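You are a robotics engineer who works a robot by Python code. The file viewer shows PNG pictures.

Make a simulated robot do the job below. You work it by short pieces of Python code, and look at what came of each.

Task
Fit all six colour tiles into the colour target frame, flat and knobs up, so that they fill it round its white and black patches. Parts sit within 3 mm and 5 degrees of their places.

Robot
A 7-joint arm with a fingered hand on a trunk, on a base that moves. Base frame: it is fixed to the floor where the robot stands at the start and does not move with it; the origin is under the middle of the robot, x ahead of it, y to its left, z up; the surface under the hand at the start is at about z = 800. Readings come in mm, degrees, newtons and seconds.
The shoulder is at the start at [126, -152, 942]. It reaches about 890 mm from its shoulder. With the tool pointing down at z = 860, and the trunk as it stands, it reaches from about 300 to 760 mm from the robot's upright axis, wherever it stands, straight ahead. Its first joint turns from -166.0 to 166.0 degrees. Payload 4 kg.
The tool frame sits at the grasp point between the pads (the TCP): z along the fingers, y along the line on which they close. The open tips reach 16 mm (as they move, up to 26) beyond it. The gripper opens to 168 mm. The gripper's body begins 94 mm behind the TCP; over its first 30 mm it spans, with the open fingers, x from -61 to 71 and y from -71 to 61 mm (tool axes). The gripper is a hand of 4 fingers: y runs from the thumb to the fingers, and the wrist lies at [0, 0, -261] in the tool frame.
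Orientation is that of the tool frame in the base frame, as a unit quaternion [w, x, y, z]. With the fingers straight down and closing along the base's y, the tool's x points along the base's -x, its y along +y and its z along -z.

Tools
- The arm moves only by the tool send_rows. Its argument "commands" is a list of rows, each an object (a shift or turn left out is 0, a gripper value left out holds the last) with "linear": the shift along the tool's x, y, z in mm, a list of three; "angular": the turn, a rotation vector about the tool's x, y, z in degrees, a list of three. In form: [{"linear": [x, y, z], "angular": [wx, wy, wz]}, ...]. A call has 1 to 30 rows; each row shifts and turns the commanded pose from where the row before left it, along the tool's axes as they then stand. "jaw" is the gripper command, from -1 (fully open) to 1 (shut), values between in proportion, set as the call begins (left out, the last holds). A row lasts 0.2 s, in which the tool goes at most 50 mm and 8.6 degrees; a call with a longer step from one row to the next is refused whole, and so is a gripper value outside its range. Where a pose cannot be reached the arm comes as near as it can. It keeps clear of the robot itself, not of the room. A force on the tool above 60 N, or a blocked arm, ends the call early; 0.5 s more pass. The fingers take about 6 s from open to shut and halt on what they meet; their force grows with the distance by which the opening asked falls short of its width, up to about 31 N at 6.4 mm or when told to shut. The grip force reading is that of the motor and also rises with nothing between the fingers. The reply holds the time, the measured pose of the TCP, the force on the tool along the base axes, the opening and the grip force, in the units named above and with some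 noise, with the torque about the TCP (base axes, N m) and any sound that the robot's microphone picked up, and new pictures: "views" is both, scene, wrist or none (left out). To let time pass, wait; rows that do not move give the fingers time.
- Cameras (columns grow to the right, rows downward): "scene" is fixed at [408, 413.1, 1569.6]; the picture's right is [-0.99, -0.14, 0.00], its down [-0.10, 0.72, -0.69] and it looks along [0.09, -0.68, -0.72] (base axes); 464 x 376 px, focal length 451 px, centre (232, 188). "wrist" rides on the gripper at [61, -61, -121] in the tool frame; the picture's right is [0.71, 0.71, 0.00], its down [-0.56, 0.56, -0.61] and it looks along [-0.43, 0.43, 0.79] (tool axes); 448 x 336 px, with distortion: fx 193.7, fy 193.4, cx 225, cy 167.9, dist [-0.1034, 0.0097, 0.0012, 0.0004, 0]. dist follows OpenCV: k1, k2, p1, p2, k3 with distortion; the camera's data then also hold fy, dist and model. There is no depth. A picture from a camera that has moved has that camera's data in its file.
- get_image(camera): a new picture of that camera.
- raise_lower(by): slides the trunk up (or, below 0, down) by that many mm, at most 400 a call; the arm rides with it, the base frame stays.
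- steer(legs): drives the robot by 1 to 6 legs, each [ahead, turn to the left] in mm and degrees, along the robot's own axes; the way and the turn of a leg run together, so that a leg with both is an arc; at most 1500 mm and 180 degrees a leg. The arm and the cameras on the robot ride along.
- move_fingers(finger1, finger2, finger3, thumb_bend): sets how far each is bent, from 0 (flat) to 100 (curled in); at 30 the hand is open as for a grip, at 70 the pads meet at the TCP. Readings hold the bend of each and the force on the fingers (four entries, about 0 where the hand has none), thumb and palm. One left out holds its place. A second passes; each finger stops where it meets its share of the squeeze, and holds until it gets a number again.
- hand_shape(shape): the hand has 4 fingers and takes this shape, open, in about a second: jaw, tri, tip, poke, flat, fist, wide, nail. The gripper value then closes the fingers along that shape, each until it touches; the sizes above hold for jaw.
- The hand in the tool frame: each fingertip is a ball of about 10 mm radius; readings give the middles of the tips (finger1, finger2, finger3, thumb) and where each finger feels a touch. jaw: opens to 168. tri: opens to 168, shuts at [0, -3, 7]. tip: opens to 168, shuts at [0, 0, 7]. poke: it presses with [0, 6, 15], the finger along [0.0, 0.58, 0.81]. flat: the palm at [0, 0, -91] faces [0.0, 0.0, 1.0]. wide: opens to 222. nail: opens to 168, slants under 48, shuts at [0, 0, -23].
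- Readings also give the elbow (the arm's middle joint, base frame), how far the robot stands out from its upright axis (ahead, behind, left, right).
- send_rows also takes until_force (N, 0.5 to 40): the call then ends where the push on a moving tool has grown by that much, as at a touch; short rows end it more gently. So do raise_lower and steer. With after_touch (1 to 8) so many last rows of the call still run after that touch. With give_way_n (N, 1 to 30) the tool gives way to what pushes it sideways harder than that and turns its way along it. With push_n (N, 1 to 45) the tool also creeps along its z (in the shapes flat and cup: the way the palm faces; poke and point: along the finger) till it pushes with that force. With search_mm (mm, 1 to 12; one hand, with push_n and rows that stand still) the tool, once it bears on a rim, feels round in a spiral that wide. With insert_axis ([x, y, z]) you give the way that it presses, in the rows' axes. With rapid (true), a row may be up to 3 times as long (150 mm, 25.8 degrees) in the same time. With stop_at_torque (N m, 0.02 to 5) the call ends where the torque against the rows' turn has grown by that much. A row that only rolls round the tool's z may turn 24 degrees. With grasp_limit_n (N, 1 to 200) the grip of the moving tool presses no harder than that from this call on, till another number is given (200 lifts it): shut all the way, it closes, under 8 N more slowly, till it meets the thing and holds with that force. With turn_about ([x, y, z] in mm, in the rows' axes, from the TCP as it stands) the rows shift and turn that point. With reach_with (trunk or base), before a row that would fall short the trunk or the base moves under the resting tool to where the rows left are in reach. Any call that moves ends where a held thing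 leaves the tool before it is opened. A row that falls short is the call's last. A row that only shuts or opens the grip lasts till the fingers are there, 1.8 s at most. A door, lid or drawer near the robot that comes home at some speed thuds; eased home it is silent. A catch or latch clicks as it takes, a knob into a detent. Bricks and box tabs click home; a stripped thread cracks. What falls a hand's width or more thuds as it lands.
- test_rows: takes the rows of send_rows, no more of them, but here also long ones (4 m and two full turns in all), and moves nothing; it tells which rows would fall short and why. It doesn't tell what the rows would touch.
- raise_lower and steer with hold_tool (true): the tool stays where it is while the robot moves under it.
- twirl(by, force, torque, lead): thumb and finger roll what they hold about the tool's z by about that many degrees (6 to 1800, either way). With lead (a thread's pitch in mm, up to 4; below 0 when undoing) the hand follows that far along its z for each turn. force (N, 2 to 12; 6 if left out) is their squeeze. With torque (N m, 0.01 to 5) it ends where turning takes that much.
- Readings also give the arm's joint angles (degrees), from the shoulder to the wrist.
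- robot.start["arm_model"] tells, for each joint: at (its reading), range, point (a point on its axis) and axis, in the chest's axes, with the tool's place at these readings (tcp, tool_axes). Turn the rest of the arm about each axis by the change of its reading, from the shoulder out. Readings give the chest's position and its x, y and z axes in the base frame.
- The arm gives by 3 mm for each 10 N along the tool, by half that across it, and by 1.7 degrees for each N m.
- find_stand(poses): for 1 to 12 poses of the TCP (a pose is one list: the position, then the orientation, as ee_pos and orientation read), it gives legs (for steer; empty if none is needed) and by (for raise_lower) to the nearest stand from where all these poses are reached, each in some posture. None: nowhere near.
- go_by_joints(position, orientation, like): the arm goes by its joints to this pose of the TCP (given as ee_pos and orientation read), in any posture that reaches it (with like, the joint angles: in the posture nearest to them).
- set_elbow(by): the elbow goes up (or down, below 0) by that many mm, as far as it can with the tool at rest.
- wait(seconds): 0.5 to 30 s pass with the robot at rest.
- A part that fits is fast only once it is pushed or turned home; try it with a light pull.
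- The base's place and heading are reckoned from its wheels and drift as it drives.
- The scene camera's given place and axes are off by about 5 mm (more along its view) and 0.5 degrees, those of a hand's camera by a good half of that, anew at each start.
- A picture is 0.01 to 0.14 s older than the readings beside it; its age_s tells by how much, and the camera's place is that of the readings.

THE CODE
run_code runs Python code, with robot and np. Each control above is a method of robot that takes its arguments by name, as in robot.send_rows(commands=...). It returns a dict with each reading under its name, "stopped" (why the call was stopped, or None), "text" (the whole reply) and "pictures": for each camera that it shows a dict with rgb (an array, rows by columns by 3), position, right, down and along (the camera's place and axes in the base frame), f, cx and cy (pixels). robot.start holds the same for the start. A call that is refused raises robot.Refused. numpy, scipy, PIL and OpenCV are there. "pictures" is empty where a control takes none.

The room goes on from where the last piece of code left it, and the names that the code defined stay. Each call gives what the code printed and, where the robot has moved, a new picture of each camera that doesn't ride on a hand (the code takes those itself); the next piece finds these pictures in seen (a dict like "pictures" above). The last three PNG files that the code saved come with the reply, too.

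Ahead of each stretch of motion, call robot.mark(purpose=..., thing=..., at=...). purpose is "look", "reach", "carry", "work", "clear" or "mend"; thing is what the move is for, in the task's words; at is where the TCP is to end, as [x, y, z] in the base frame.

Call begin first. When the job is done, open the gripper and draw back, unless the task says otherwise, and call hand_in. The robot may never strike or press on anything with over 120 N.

Request:
begin()

```text
The code runs in /workdir/runs/start0.
t: 0.0
ee_pos: [365.8, -321.8, 1062.0]
orientation: [0.0, -0.001, 1.0, 0.0]
ft_force: [-0.3, 0.3, 0.9]
torque: [0.02, -0.02, 0.0]
finger_gap: 168.0
grip_force: 0.0
shape: jaw
bend: [30.0, 30.0, 30.0, 30.0]
finger forces: [0.0, 0.0, 0.1, 0.0, 0.0, 0.0]
fingertips: [[92.5, 0.1, 7.4], [0.9, 92.6, 6.9], [-92.9, 0.0, 7.4], [-0.2, -92.6, 7.1]]
joint angles: [66.6, -25.0, -5.0, 95.0, -26.0, 90.0, -105.6]
elbow: [138.0, -160.7, 1286.4]
trunk travel left (down, up): [-506.0, 84.0]
robot x, y, heading: [-1.7, 0.1, 0.1]
stands out: [471.0, 255.0, 267.0, 427.0]
chest position: [-0.1, -0.8, 1022.3]
chest axes: [[1.0, 0.0, 0.0], [0.0, 1.0, 0.0001], [0.0, -0.0001, 1.0]]
at 0 s; pictures: scene
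```

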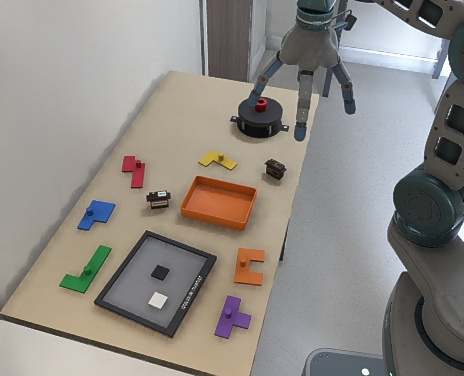

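```python
from PIL import Image
import cv2, pprint
s=robot.start
for k,v in s.items():
    if k!='pictures': print(k, ':', v)
for c,p in s['pictures'].items():
    print(c,{k:v for k,v in p.items() if k!='rgb'})
r=robot.get_image(camera='wrist')
print(r.keys())
pw=r['pictures']['wrist']
print({k:v for k,v in pw.items() if k!='rgb'})
Image.fromarray(pw['rgb']).resize((448*3,336*3),Image.BICUBIC).save('w0.png')
ims=[robot.get_image(camera='scene')['pictures']['scene'] for i in range(12)]
sc0=np.mean([i['rgb'].astype(float) for i in ims],0)
print(np.std([i['rgb'].astype(float) for i in ims],0).mean())
Image.fromarray(sc0.astype(np.uint8)).crop((0,120,320,376)).resize((320*4,256*4),Image.BICUBIC).save('s0.png')
```

```text
stopped : None
text : t: 0.0
ee_pos: [365.8, -321.8, 1062.0]
orientation: [0.0, -0.001, 1.0, 0.0]
ft_force: [-0.3, 0.3, 0.9]
torque: [0.02, -0.02, 0.0]
finger_gap: 168.0
grip_force: 0.0
shape: jaw
bend: [30.0, 30.0, 30.0, 30.0]
finger forces: [0.0, 0.0, 0.1, 0.0, 0.0, 0.0]
fingertips: [[92.5, 0.1, 7.4], [0.9, 92.6, 6.9], [-92.9, 0.0, 7.4], [-0.2, -92.6, 7.1]]
joint angles: [66.6, -25.0, -5.0, 95.0, -26.0, 90.0, -105.6]
elbow: [138.0, -160.7, 1286.4]
trunk travel left (down, up): [-506.0, 84.0]
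robot x, y, heading: [-1.7, 0.1, 0.1]
stands out: [471.0, 255.0, 267.0, 427.0]
chest position: [-0.1, -0.8, 1022.3]
chest axes: [[1.0, 0.0, 0.0], [0.0, 1.0, 0.0001], [0.0, -0.0001, 1.0]]
t : 0.0
ee_pos : [365.8, -321.8, 1062.0]
orientation : [0.0, -0.001, 1.0, 0.0]
ft_force : [-0.3, 0.3, 0.9]
torque : [0.02, -0.02, 0.0]
finger_gap : 168.0
grip_force : 0.0
shape : jaw
bend : [30.0, 30.0, 30.0, 30.0]
finger forces : [0.0, 0.0, 0.1, 0.0, 0.0, 0.0]
fingertips : [[92.5, 0.1, 7.4], [0.9, 92.6, 6.9], [-92.9, 0.0, 7.4], [-0.2, -92.6, 7.1]]
joint angles : [66.6, -25.0, -5.0, 95.0, -26.0, 90.0, -105.6]
elbow : [138.0, -160.7, 1286.4]
trunk travel left (down, up) : [-506.0, 84.0]
robot x, y, heading : [-1.7, 0.1, 0.1]
stands out : [471.0, 255.0, 267.0, 427.0]
chest position : [-0.1, -0.8, 1022.3]
chest axes : [[1.0, 0.0, 0.0], [0.0, 1.0, 0.0001], [0.0, -0.0001, 1.0]]
arm_model : {'at': [66.62, -25.03, -4.97, 94.97, -26.0, 90.0, -105.57], 'range': [[-164.0, 164.0], [-135.0, 135.0], [-84.0, 118.0], [2.0, 147.0], [-84.0, 84.0], [-115.0, 115.0], [-172.0, 172.0]], 'point': [[60.0, 0.1, -159.7], [125.9, -152.3, -79.7], [125.9, -152.3, 0.1], [135.7, -161.0, 264.5], [293.9, -301.4, 300.4], [366.0, -321.5, 300.4], [366.0, -321.5, 230.4]], 'axis': [[0.0, -0.0001, -1.0], [0.0, -0.0001, -1.0], [0.6637, 0.748, -0.0001], [0.6637, 0.748, -0.0001], [0.0, 0.0, -1.0], [0.2686, 0.9633, 0.0], [0.0, -0.0001, -1.0]], 'slides': [False, False, False, False, False, False, False], 'tcp': [366.1, -321.5, 39.6], 'tool_axes': [[-1.0, 0.0001, 0.0], [0.0001, 1.0, -0.0001], [0.0, -0.0001, -1.0]]}
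scene {'position': array([ 408. ,  413.1, 1569.6]), 'right': array([-0.9905, -0.1374,  0.    ]), 'down': array([-0.0995,  0.7174, -0.6895]), 'along': array([ 0.0948, -0.683 , -0.7243]), 'f': 451.4, 'cx': 232.0, 'cy': 188.0, 'age_s': 0.126}
wrist {'position': array([ 304.9, -382.4, 1184. ]), 'right': array([-7.069e-01,  7.073e-01,  3.000e-04]), 'down': array([0.5581, 0.5575, 0.6146]), 'along': array([ 0.4345,  0.4346, -0.7889]), 'f': 193.7, 'cx': 225.0, 'cy': 167.9, 'fy': 193.4, 'dist': array([-0.1034,  0.0097,  0.0012,  0.0004,  0.    ]), 'model': 'radial', 'age_s': 0.122}
dict_keys(['stopped', 'text', 'taken', 'pictures'])
{'position': array([ 304.9, -382.4, 1184. ]), 'right': array([-7.069e-01,  7.073e-01,  3.000e-04]), 'down': array([0.5581, 0.5575, 0.6146]), 'along': array([ 0.4345,  0.4346, -0.7889]), 'f': 193.7, 'cx': 225.0, 'cy': 167.9, 'fy': 193.4, 'dist': array([-0.1034,  0.0097,  0.0012,  0.0004,  0.    ]), 'model': 'radial', 'age_s': 0.122}
0.7231087179628023
at 0 s; pictures: w0.png, s0.png
```

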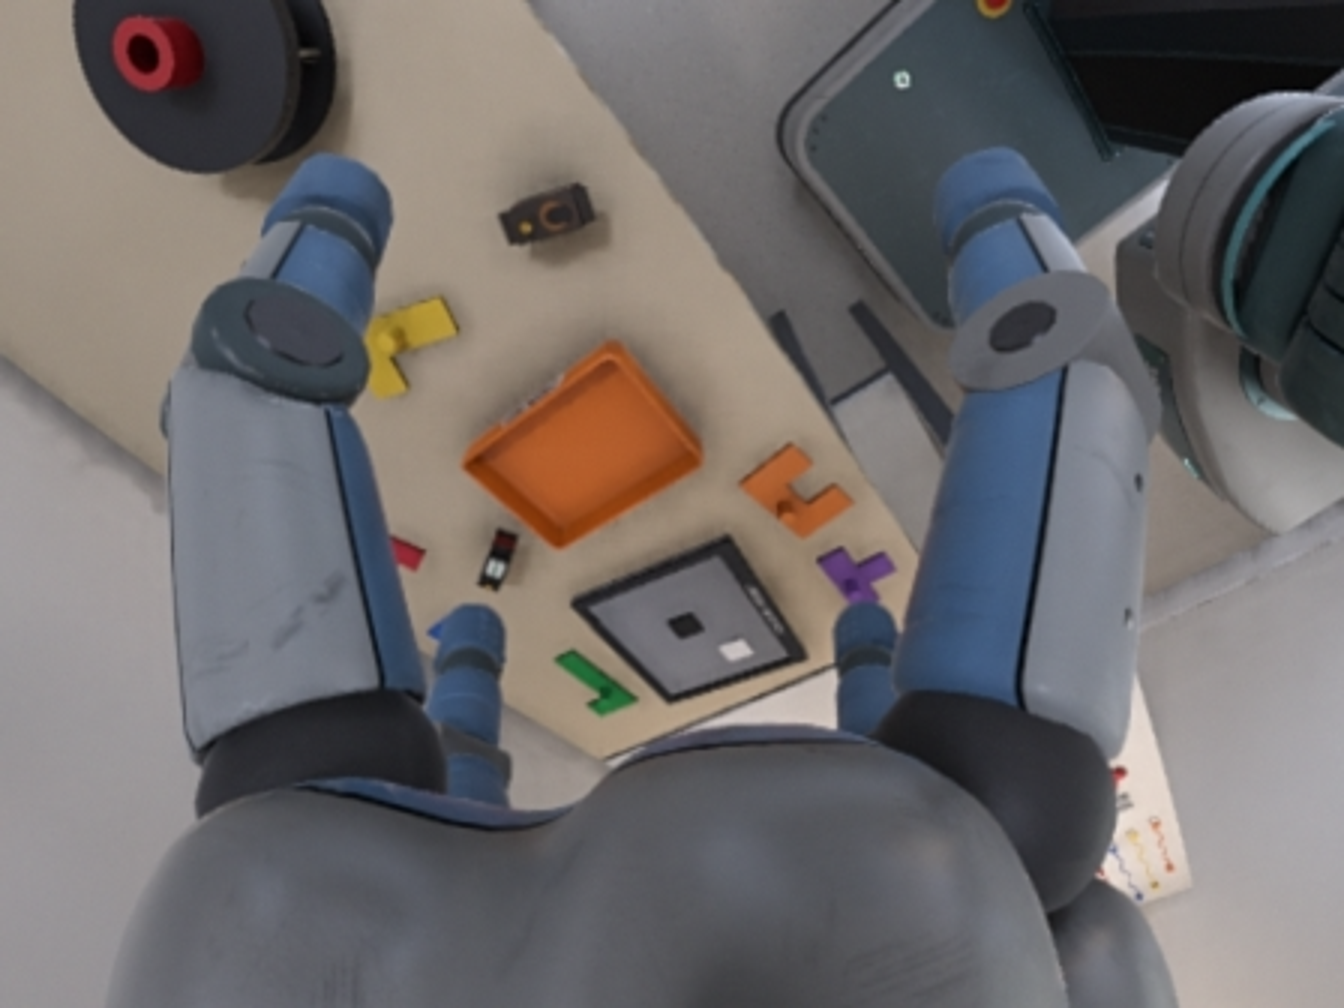

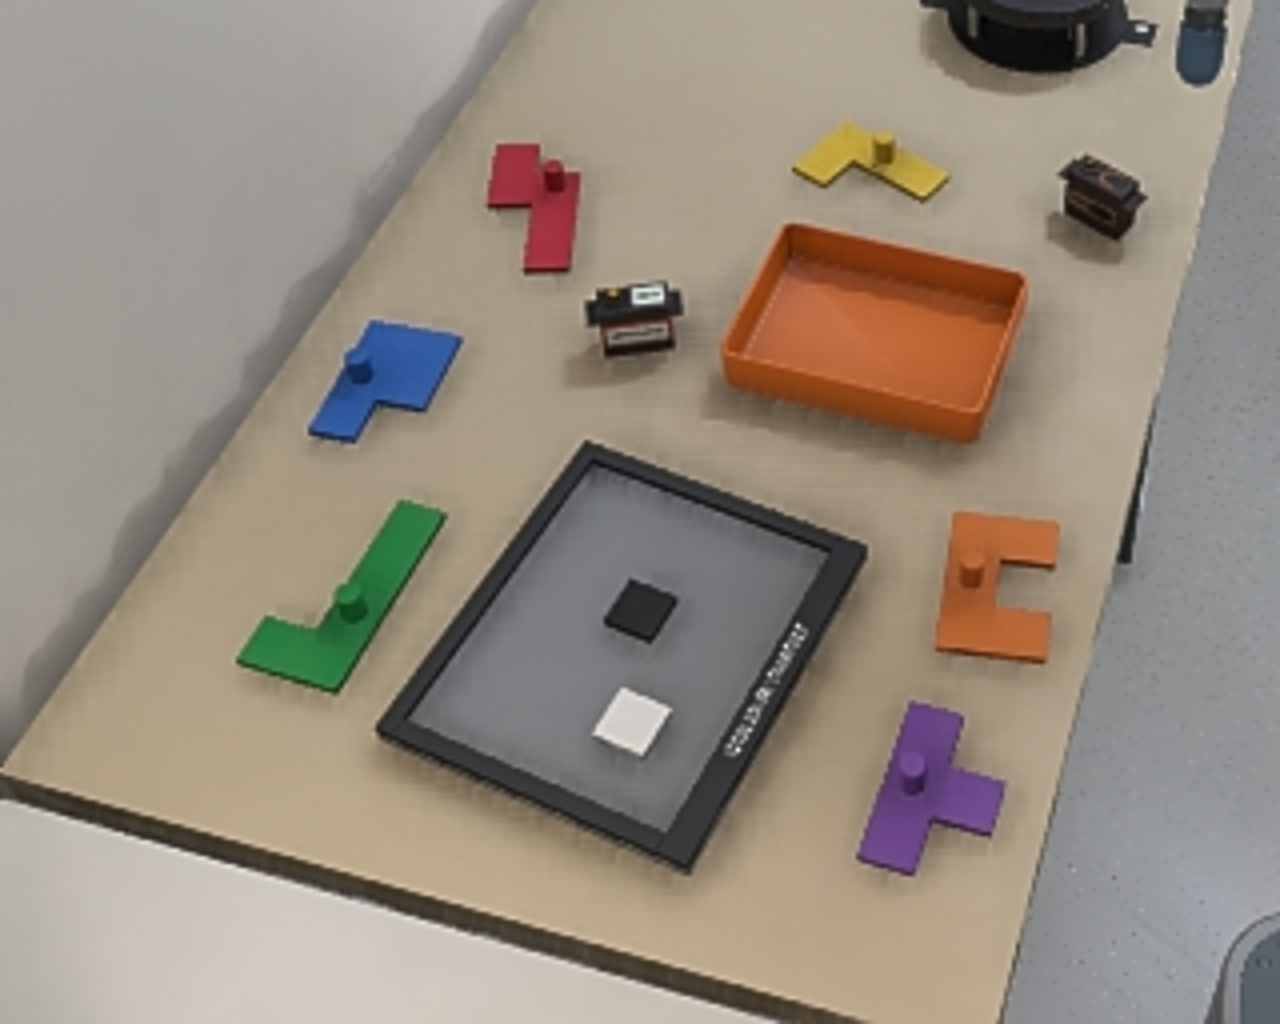

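```python
def proj(cam,P):
    P=np.asarray(P,float)
    d=P-np.asarray(cam['position'])
    x=d@cam['right']; y=d@cam['down']; z=d@cam['along']
    x=x/z;y=y/z
    if 'dist' in cam:
        k1,k2,p1,p2,k3=cam['dist']; r2=x*x+y*y
        g=1+k1*r2+k2*r2*r2+k3*r2**3
        x,y=x*g+2*p1*x*y+p2*(r2+2*x*x), y*g+p1*(r2+2*y*y)+2*p2*x*y
    return np.stack([cam['f']*x+cam['cx'],cam.get('fy',cam['f'])*y+cam['cy']],-1)
def ray(cam,uv):
    uv=np.asarray(uv,float).reshape(-1,2)
    K=np.array([[cam['f'],0,cam['cx']],[0,cam.get('fy',cam['f']),cam['cy']],[0,0,1]])
    n=cv2.undistortPointsIter(uv.reshape(-1,1,2),K,np.array(cam.get('dist',np.zeros(5)),float),None,None,(3,100,1e-9)).reshape(-1,2)
    d=n[:,:1]*cam['right']+n[:,1:]*cam['down']+cam['along']
    return d
def back(cam,uv,z):
    d=ray(cam,uv); p=np.asarray(cam['position'])
    return p+d*((z-p[2])/d[:,2])[:,None]
def top(cam,img,z,x0,x1,y0,y1,s,grid=50):
    # up=+x, left=+y
    xs=x1-(np.arange(int((x1-x0)*s))+.5)/s; ys=y1-(np.arange(int((y1-y0)*s))+.5)/s
    X,Y=np.meshgrid(xs,ys,indexing='ij')
    uv=proj(cam,np.stack([X,Y,np.full_like(X,z)],-1)).astype(np.float32)
    o=cv2.remap(np.asarray(img,np.float32),uv[...,0],uv[...,1],cv2.INTER_CUBIC)
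    o=np.clip(o,0,255).astype(np.uint8).copy()
    if grid:
        for x in range(int(np.ceil(x0/grid))*grid,int(x1),grid):
            for y in range(int(np.ceil(y0/grid))*grid,int(y1),grid):
                cv2.drawMarker(o,(int((y1-y)*s),int((x1-x)*s)),(0,255,255),cv2.MARKER_CROSS,7,1)
            cv2.putText(o,str(x),(2,int((x1-x)*s)),0,0.45,(0,0,0),1)
        for y in range(int(np.ceil(y0/grid))*grid,int(y1),grid):
            cv2.putText(o,str(y),(int((y1-y)*s),12),0,0.45,(0,0,0),1)
    return o
SC={k:v for k,v in ims[0].items() if k!='rgb'}
Image.fromarray(top(SC,sc0,804,270,770,-350,300,2)).save('t0.png')
W0={k:v for k,v in pw.items() if k!='rgb'}
w0=np.mean([robot.get_image(camera='wrist')['pictures']['wrist']['rgb'].astype(float) for i in range(8)],0)
Image.fromarray(top(W0,w0,804,270,770,-350,300,2)).save('t1.png')
```

```text
at 0 s; pictures: t0.png, t1.png
```

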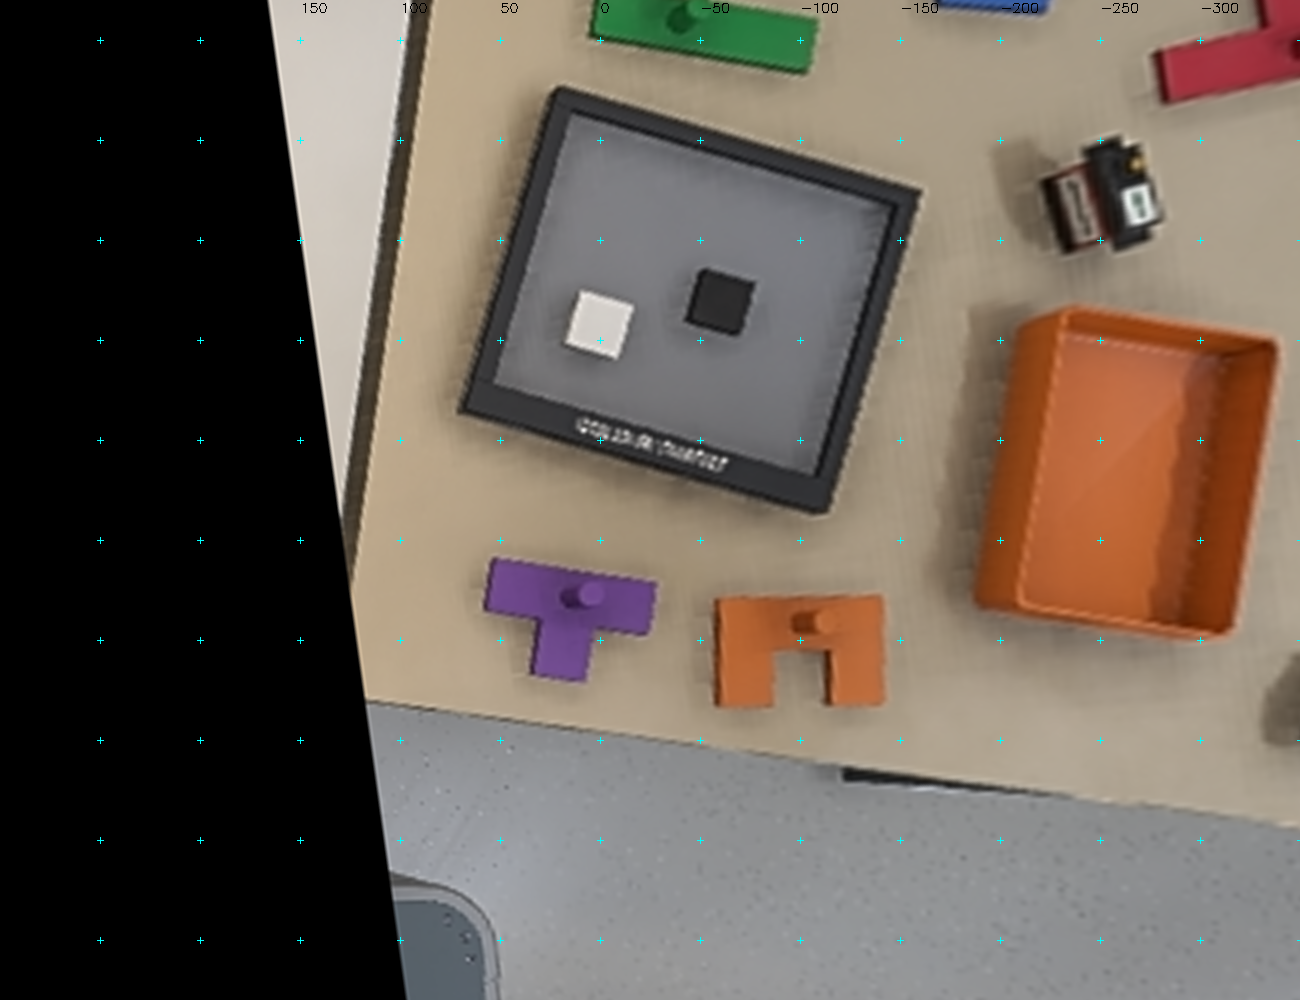

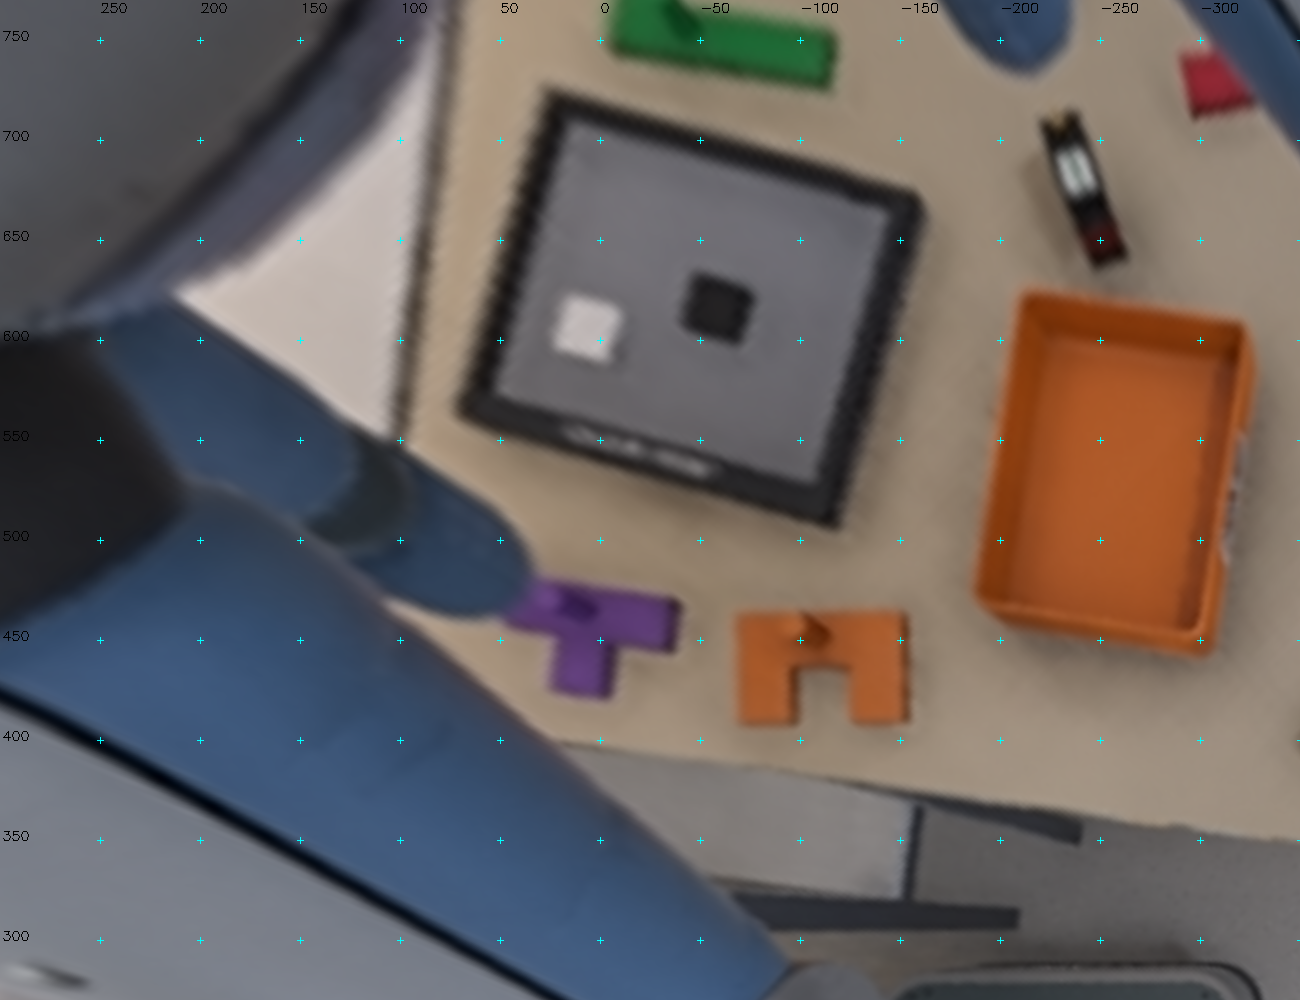

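```python
Image.fromarray(top(SC,sc0,800,330,950,-620,160,1.7)).save('t0.png')
Image.fromarray(top(W0,w0,800,330,950,-620,160,1.7)).save('t1.png')
Image.fromarray(sc0.astype(np.uint8)).resize((464*3,376*3),Image.BICUBIC).save('s0.png')
```

```text
at 0 s; pictures: t0.png, t1.png, s0.png
```

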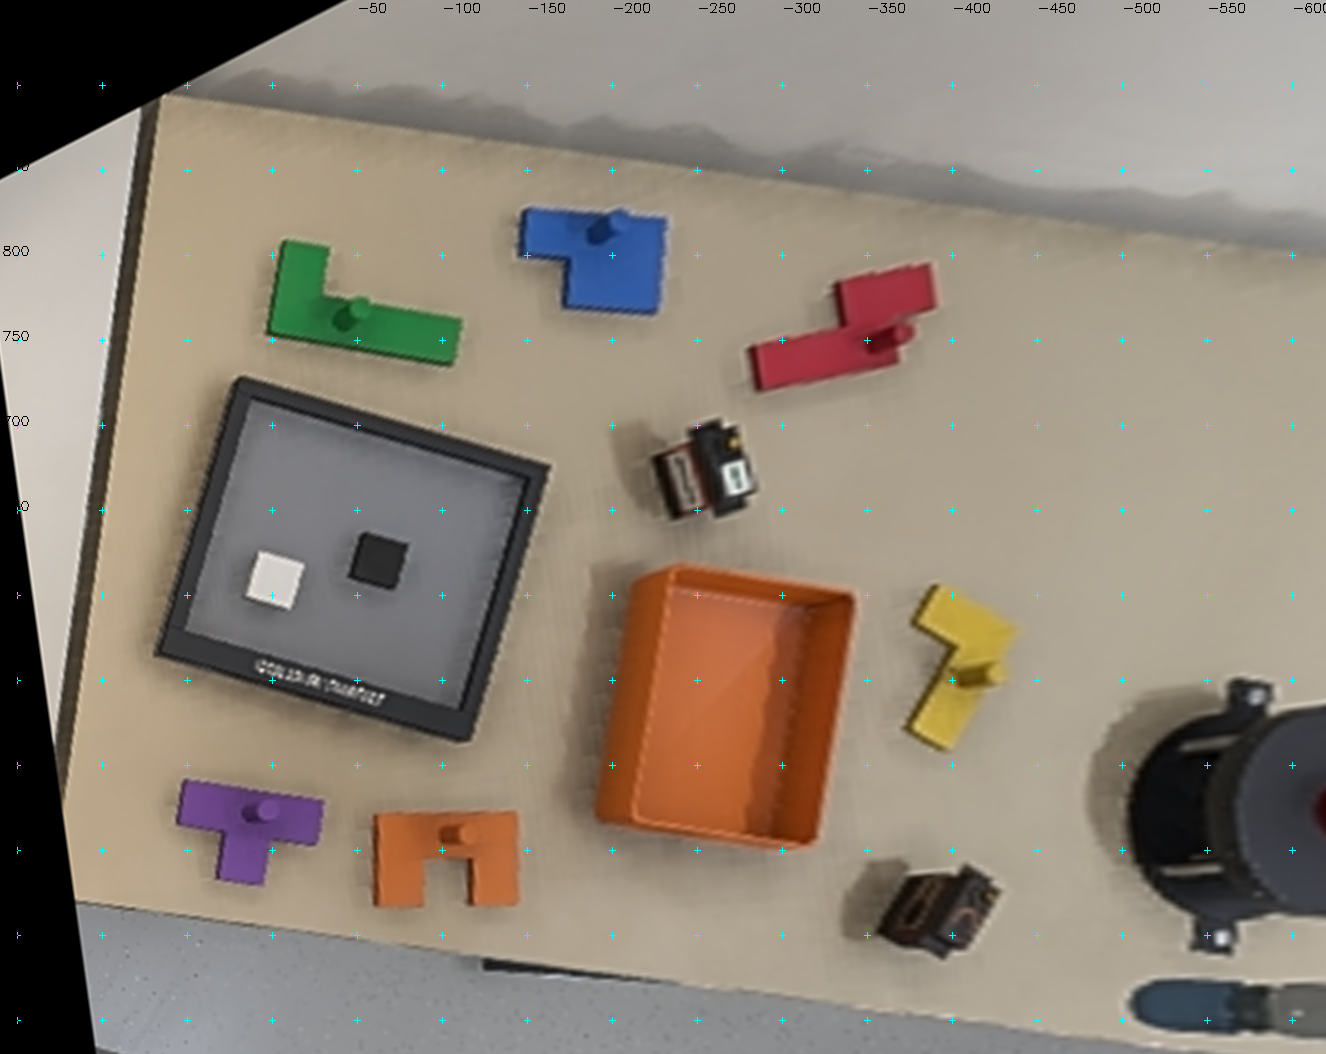

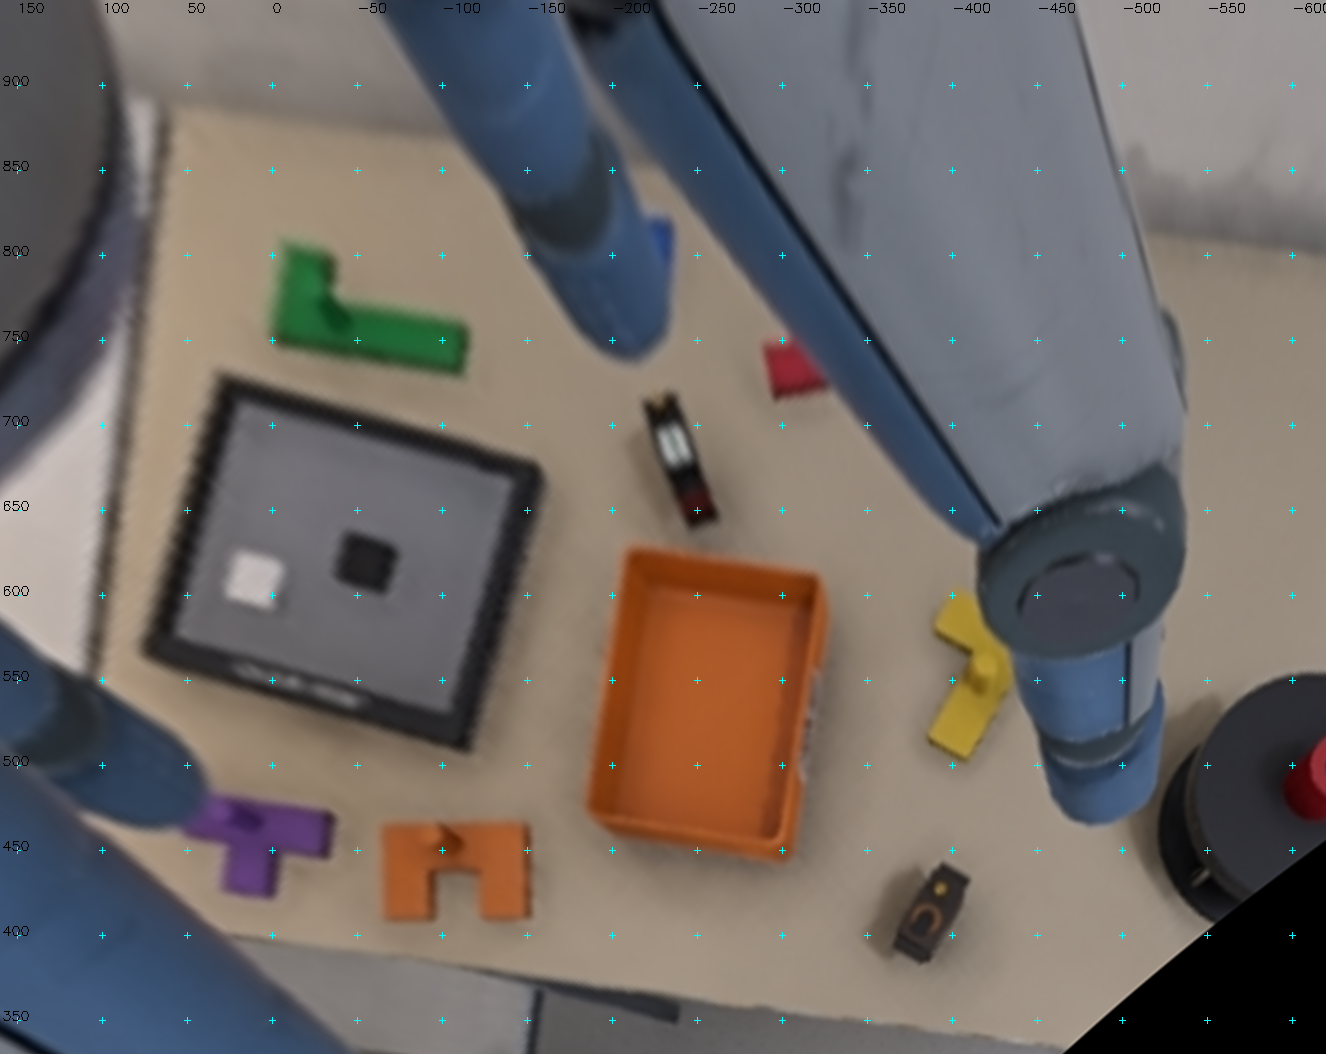

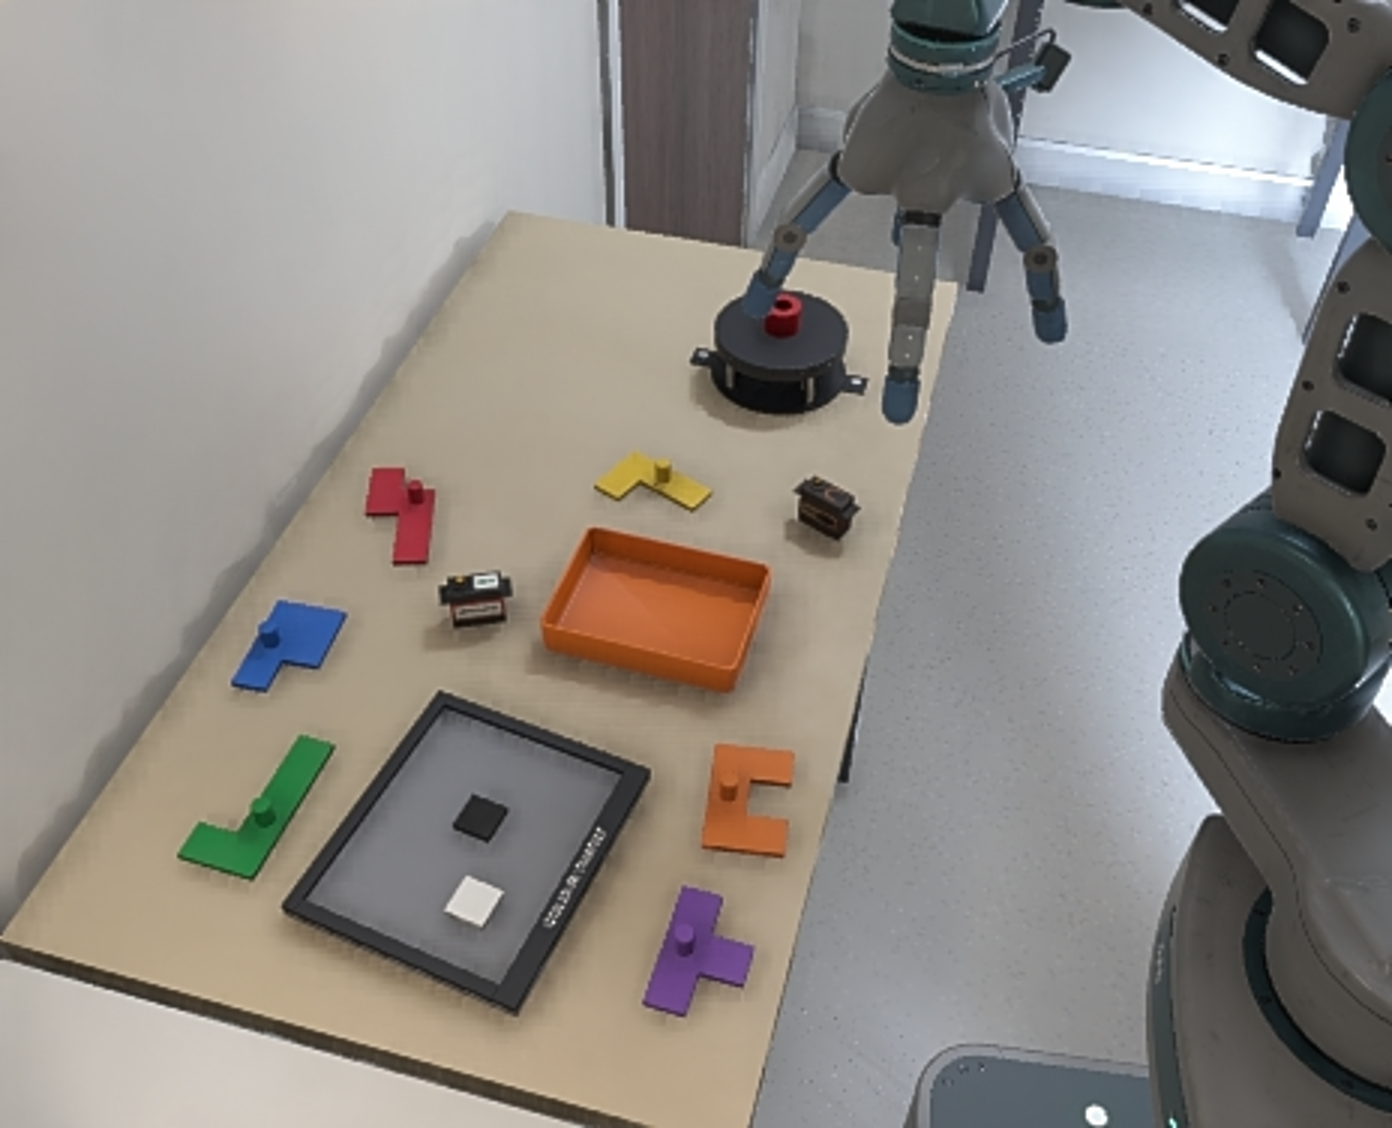

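```python
# cells as (col,row) in top view relative to the knob; local metric: x=-row*c, y=-col*c
T={'green':([(0,0),(0,1),(1,1),(2,1),(3,1)],(1,1)),
'blue':([(0,0),(1,0),(2,0),(1,1),(2,1)],(1,0)),
'red':([(2,0),(3,0),(0,1),(1,1),(2,1)],(2,1)),
'purple':([(0,0),(1,0),(2,0),(1,1)],(1,0)),
'orange':([(0,0),(1,0),(2,0),(0,1),(2,1)],(1,0)),
'yellow':([(0,0),(1,0),(1,1),(1,2)],(1,1))}
CELLS={n:[(-(r-k[1]),-(c-k[0])) for c,r in cs] for n,(cs,k) in T.items()}  # (ix,iy)
def rotc(cs,k):
    for _ in range(k): cs=[(-y,x) for x,y in cs]
    return cs
free={(-r,-c) for c in range(6) for r in range(5)}-{(-3,-1),(-2,-3)}
sols=[]
def solve(free,left,cur):
    if not left: sols.append(dict(cur));return
    f=min(free)
    for n in left:
        for k in range(4):
            cs=rotc(CELLS[n],k); m=min(cs); o=(f[0]-m[0],f[1]-m[1])
            pl={(x+o[0],y+o[1]) for x,y in cs}
            if pl<=free: solve(free-pl,[l for l in left if l!=n],cur+[(n,(k,o,pl))])
solve(free,list(T),[])
for so in sols:
    g=[['.']*6 for _ in range(5)]
    for n,(k,o,pl) in so.items():
        for x,y in pl: g[-x][-y]=n[0].upper() if (x,y)==o else n[0]
    print('\n'.join(' '.join(r) for r in g),{n:(v[0]*90,v[1]) for n,v in so.items()},'\n')
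print(back(SC,[(755/3,247/3),(800/3,150/3)],0))
print(back(SC,[(0,935/3),(510/3,212/3),(957/3,283/3),(750/3,1128/3)],800))
Image.fromarray(sc0.astype(np.uint8)).crop((150,0,330,120)).resize((180*7,120*7),Image.BICUBIC).save('s0.png')
```

```text
g g b o O o
G b B o p o
g b b . P p
g . r r p y
r r R y Y y {'yellow': (270, (-4, -4)), 'red': (0, (-4, -2)), 'purple': (90, (-2, -4)), 'green': (270, (-1, 0)), 'blue': (270, (-1, -2)), 'orange': (0, (0, -4))} 

[[  616.95758371 -1976.36161884     0.        ]
 [  558.23317504 -2377.19999376     0.        ]]
[[ 893.94402577   62.64800778  800.        ]
 [ 770.45009082 -787.87618367  800.        ]
 [ 308.08873403 -723.42936523  800.        ]
 [ 418.54797372  116.59023755  800.        ]]
at 0 s; pictures: s0.png
```

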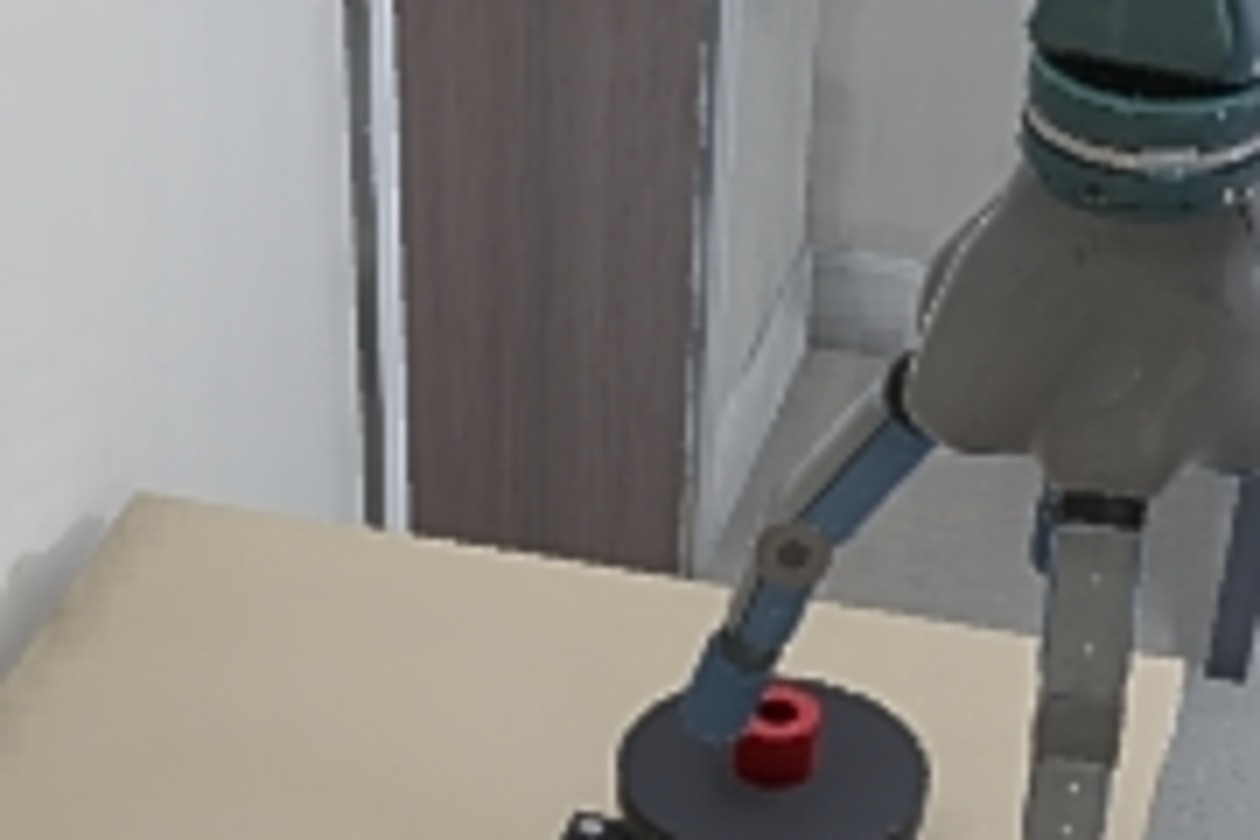

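```python
from scipy.spatial.transform import Rotation as Rot, Slerp
from scipy.optimize import least_squares
R0=np.diag([-1.,1,-1])
def Rz(a): return Rot.from_euler('z',a,degrees=True).as_matrix()
def Rtool(psi): return Rz(psi)@R0
def quat(R):
    q=Rot.from_matrix(R).as_quat(); return [float(q[3]),float(q[0]),float(q[1]),float(q[2])]
def q2R(q): return Rot.from_quat([q[1],q[2],q[3],q[0]]).as_matrix()
def tri(obs):
    A=np.zeros((3,3));b=np.zeros(3)
    for cam,uv in obs:
        d=ray(cam,uv)[0];d/=np.linalg.norm(d);M=np.eye(3)-np.outer(d,d);A+=M;b+=M@cam['position']
    P=np.linalg.solve(A,b)
    return P.round(1),[(proj(c,P)-uv).round(1) for c,uv in obs]
print('white',tri([(SC,(632/4-.5,120+719/4-.5)),(W0,(736/3-.5,649/3-.5))]))
print('orange c',tri([(SC,(1059/4-.5,120+521/4-.5)),(W0,(791/3-.5,444/3-.5))]))
print('yellow c',tri([(SC,(948/4-.5,120+175/4-.5)),(W0,(441/3-.5,297/3-.5))]))
print('base led',tri([(SC,(1096/3-.5,1115/3-.5)),(W0,(902/3-.5,79/3-.5))]))
for z in (200,300): print('base corners',z,back(W0,[(780/3,130/3),(930/3,320/3)],z),back(SC,[(935/3,1050/3)],z))
print('feet',back(W0,[(780/3,315/3),(830/3,400/3),(855/3,305/3),(950/3,440/3),(890/3,370/3)],0), back(SC,[(845/3,780/3),(862/3,670/3)],0))
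K0={'yellow':(548,-412,0,-76),'red':(748,-358,-53,-27),'green':(760,-45,-8,-96),'orange':(455,-105,-45,-16),'blue':(810,-195,37,-102),'purple':(470,12,-90,82)}
so=sols[0]
poses=[]
for n,(x,y,ps,d) in K0.items():
    o=so[n][1]; pl=np.array([616,-46,0])+Rz(-16)@np.array([(o[0]+2)*28,(o[1]+2.5)*28,0])
    poses+= [[x,y,820]+quat(Rtool(ps)),[float(pl[0]),float(pl[1]),830]+quat(Rtool(ps+d))]
print(robot.find_stand(poses=poses))
Image.fromarray(w0.astype(np.uint8)).crop((220,0,448,200)).resize((228*5,200*5),Image.BICUBIC).save('w0.png')
```

```text
white (array([605.1,   1.8, 806.6]), [array([1. , 0.7]), array([-0.6,  0.4])])
orange c (array([ 414.9, -148.3,  795.6]), [array([1.3, 0.5]), array([-1.1,  0.7])])
yellow c (array([ 509.8, -409.6,  788.3]), [array([0.3, 0.3]), array([-0.5,  0.3])])
base led (array([  81.5, -167.4,  223.6]), [array([2.9, 0.1]), array([-1.7,  1.4])])
base corners 200 [[ 240.61099466 -226.96005841  200.        ]
 [ 236.79674463  186.69451005  200.        ]] [[ 244.90207738 -220.83610795  200.        ]]
base corners 300 [[ 247.14443016 -242.75680045  300.        ]
 [ 243.71780716  128.85970212  300.        ]] [[ 256.81051216 -174.54988512  300.        ]]
feet [[448.63981122  71.32557074   0.        ]
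 [492.95643523 307.64425172   0.        ]
 [322.0633258  163.61412514   0.        ]
 [344.17500977 603.92236708   0.        ]
 [350.76563685 341.05870164   0.        ]] [[ 351.45787002 -685.04685615    0.        ]
 [ 338.61183347 -885.07705005    0.        ]]
{'stopped': None, 'text': 'legs: [[0.0, -45.0], [212.1, 0.0], [0.0, 45.0]]\nby: 0.0', 'legs': [[0.0, -45.0], [212.1, 0.0], [0.0, 45.0]], 'by': 0.0, 'pictures': {}}
at 0 s; pictures: scene, w0.png
```

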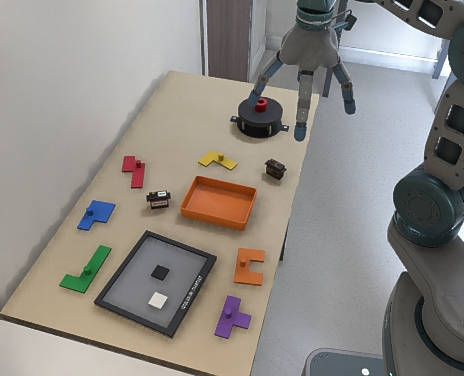

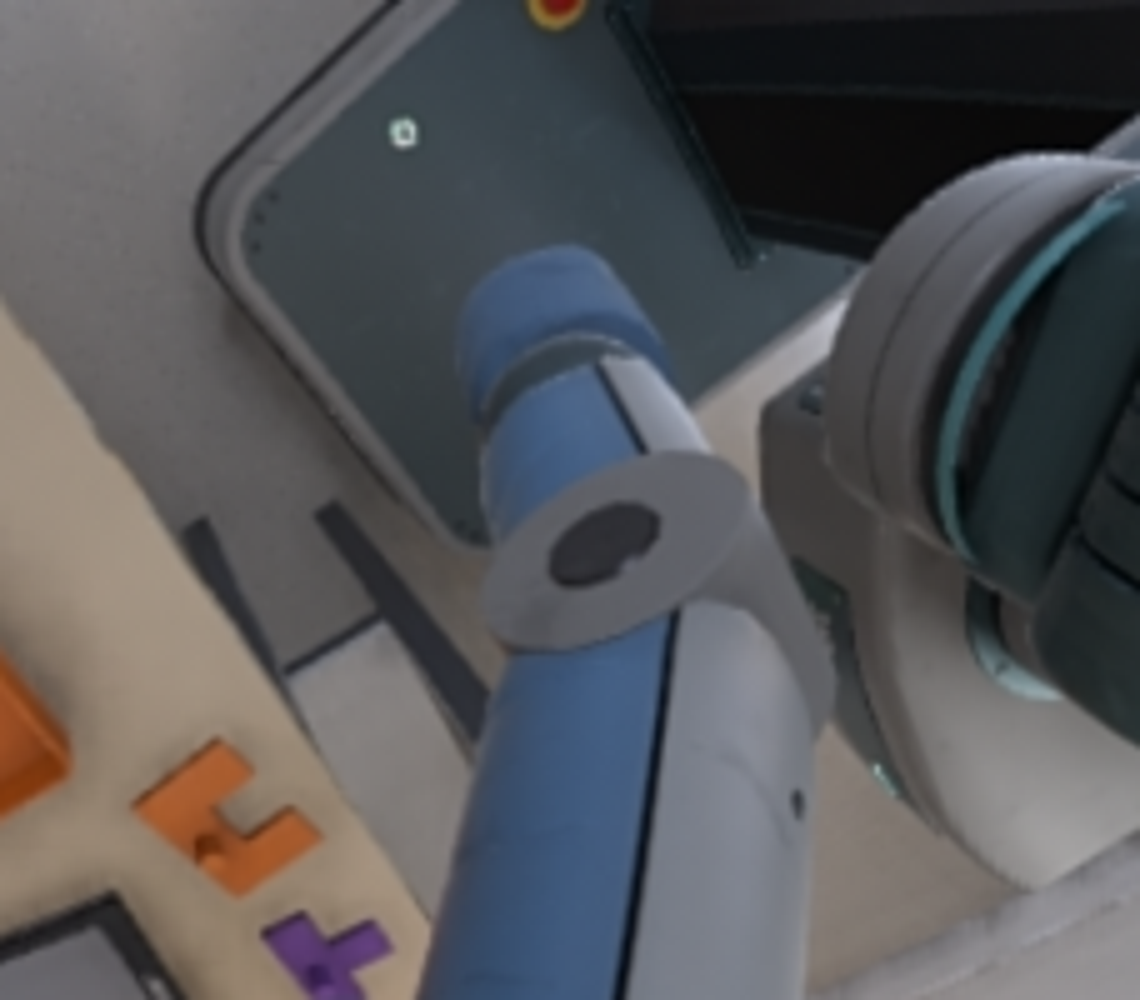

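```python
f=lambda L:[(220+x/5-.5,y/5-.5) for x,y in L]
out=f([(385,0),(300,80),(225,152),(203,185),(194,220),(198,255),(215,288),(300,385),(390,482)])
for z in (60,100,140,180):
    P=back(W0,out,z); print(z,P[:,:2].round(0).tolist(),np.hypot(P[:,0],P[:,1]).max().round())
print(back(W0,f([(315,512),(335,501),(183,527),(206,517)]),0).round())
print('trunk',[back(SC,[(1147/3,1030/3),(1160/3,900/3)],z).round() for z in (700,800)])
print('trunk',[back(W0,f([(760,420),(790,650),(900,800),(1030,888)]),z).round() for z in (700,800)])
Image.fromarray(top(W0,w0,0,-500,700,-900,700,0.8,100)).save('t0.png')
Image.fromarray(top(SC,sc0,0,-500,700,-1100,500,0.8,100)).save('t1.png')
```

```text
60 [[-20.0, -235.0], [82.0, -235.0], [176.0, -236.0], [211.0, -229.0], [238.0, -210.0], [257.0, -182.0], [264.0, -145.0], [259.0, -3.0], [247.0, 159.0]] 318.0
100 [[-8.0, -240.0], [90.0, -241.0], [180.0, -242.0], [214.0, -234.0], [241.0, -216.0], [258.0, -189.0], [266.0, -154.0], [261.0, -17.0], [249.0, 139.0]] 324.0
140 [[3.0, -245.0], [98.0, -246.0], [185.0, -247.0], [217.0, -240.0], [243.0, -222.0], [260.0, -196.0], [267.0, -162.0], [262.0, -30.0], [251.0, 120.0]] 329.0
180 [[15.0, -250.0], [106.0, -251.0], [190.0, -252.0], [221.0, -245.0], [245.0, -229.0], [262.0, -204.0], [269.0, -171.0], [264.0, -44.0], [253.0, 101.0]] 335.0
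[[334. 154.   0.]
 [308. 160.   0.]
 [466.  54.   0.]
 [437.  64.   0.]]
trunk [array([[ 164.,  -23.,  700.],
       [ 146., -123.,  700.]]), array([[192.,  27., 800.],
       [177., -61., 800.]])]
trunk [array([[118., -46., 700.],
       [155.,  99., 700.],
       [131., 273., 700.],
       [ 67., 449., 700.]]), array([[ 157., -115.,  800.],
       [ 186.,   -1.,  800.],
       [ 167.,  137.,  800.],
       [ 116.,  278.,  800.]])]
at 0 s; pictures: t0.png, t1.png
```

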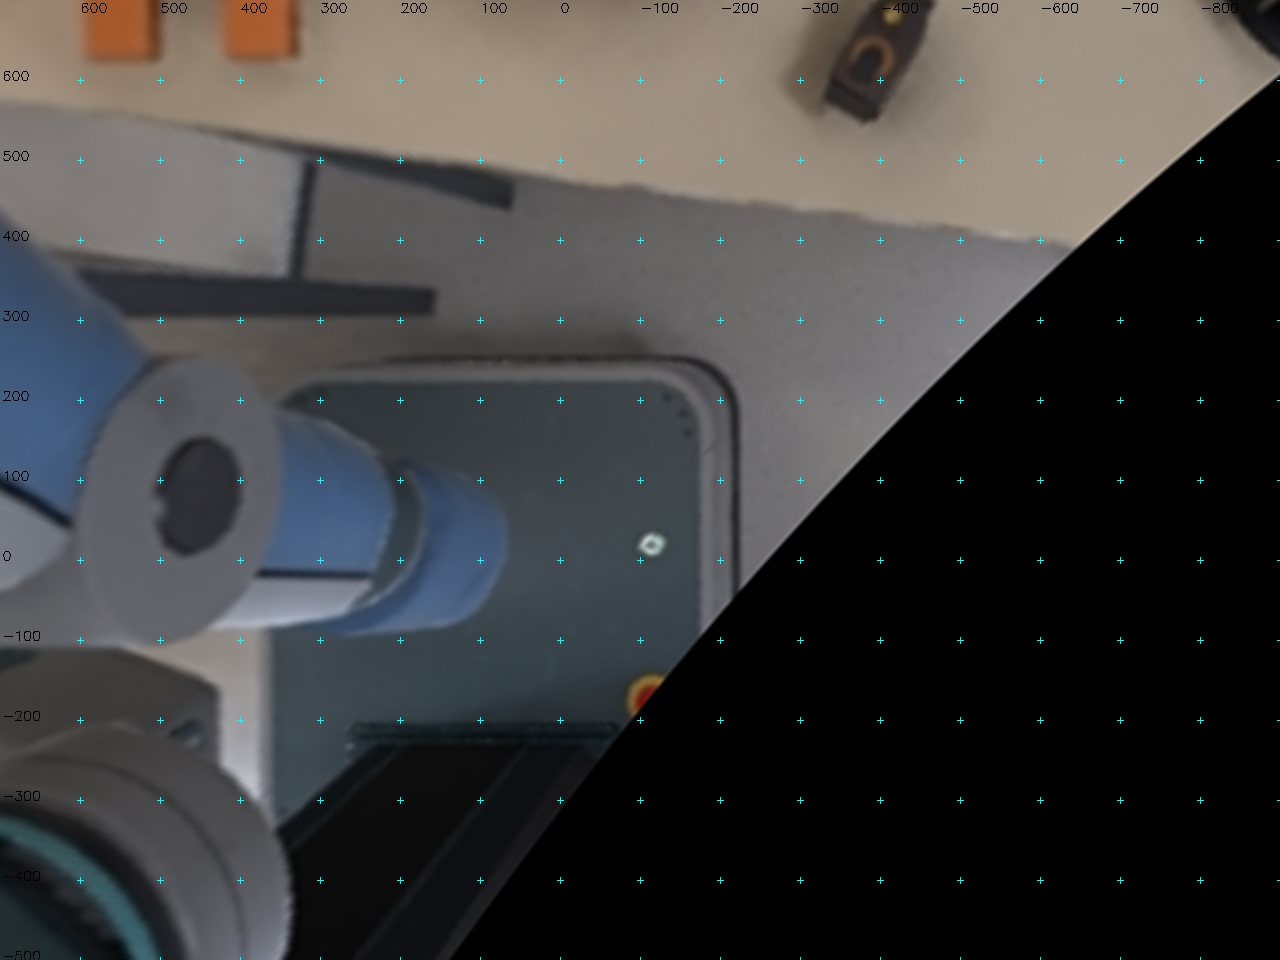

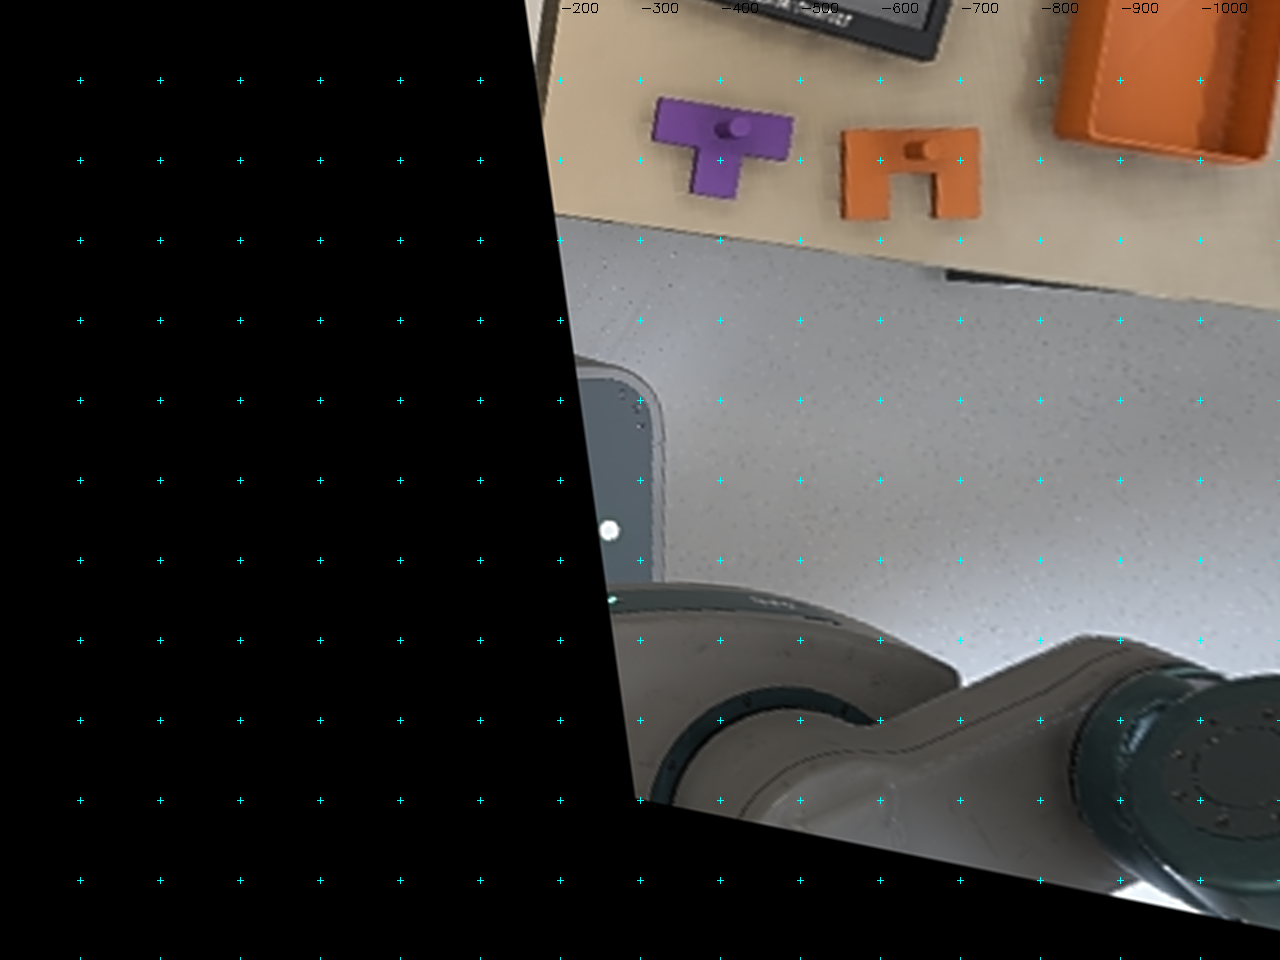

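```python
robot.mark(purpose='reach',thing='colour tiles (stand within reach of all six)',at=[366,-322,1062])
r=robot.steer(legs=[[-45,-45],[182,0]],hold_tool=True)
print(r['text'])
p=robot.get_image(camera='wrist')
print(p['text'],p['taken'])
Image.fromarray(p['pictures']['wrist']['rgb']).resize((448*3,336*3),Image.BICUBIC).save('w0.png')
```

```text
t: 10.2
ee_pos: [362.6, -322.0, 1061.6]
orientation: [0.0, 0.003, 1.0, 0.0]
ft_force: [-0.2, -0.2, 0.4]
torque: [-0.02, 0.01, 0.0]
finger_gap: 168.0
grip_force: 0.0
shape: jaw
bend: [30.0, 30.0, 30.0, 30.0]
finger forces: [0.0, 0.0, 0.0, 0.0, 0.0, 0.1]
fingertips: [[92.5, 0.1, 7.4], [0.9, 92.6, 6.9], [-92.9, 0.0, 7.4], [-0.2, -92.6, 7.1]]
joint angles: [10.6, -35.0, -32.5, 117.7, -0.1, 94.8, -109.5]
elbow: [98.8, -225.4, 1262.9]
trunk travel left (down, up): [-506.0, 84.0]
robot x, y, heading: [61.4, -84.8, -44.1]
stands out: [461.0, 262.0, 267.0, 267.0]
chest position: [63.7, -84.7, 1022.2]
chest axes: [[0.7156, -0.6985, 0.0001], [0.6985, 0.7156, 0.0], [0.0, 0.0001, 1.0]]
cut short: leg 2
taken
at 10 s; pictures: scene, w0.png
```

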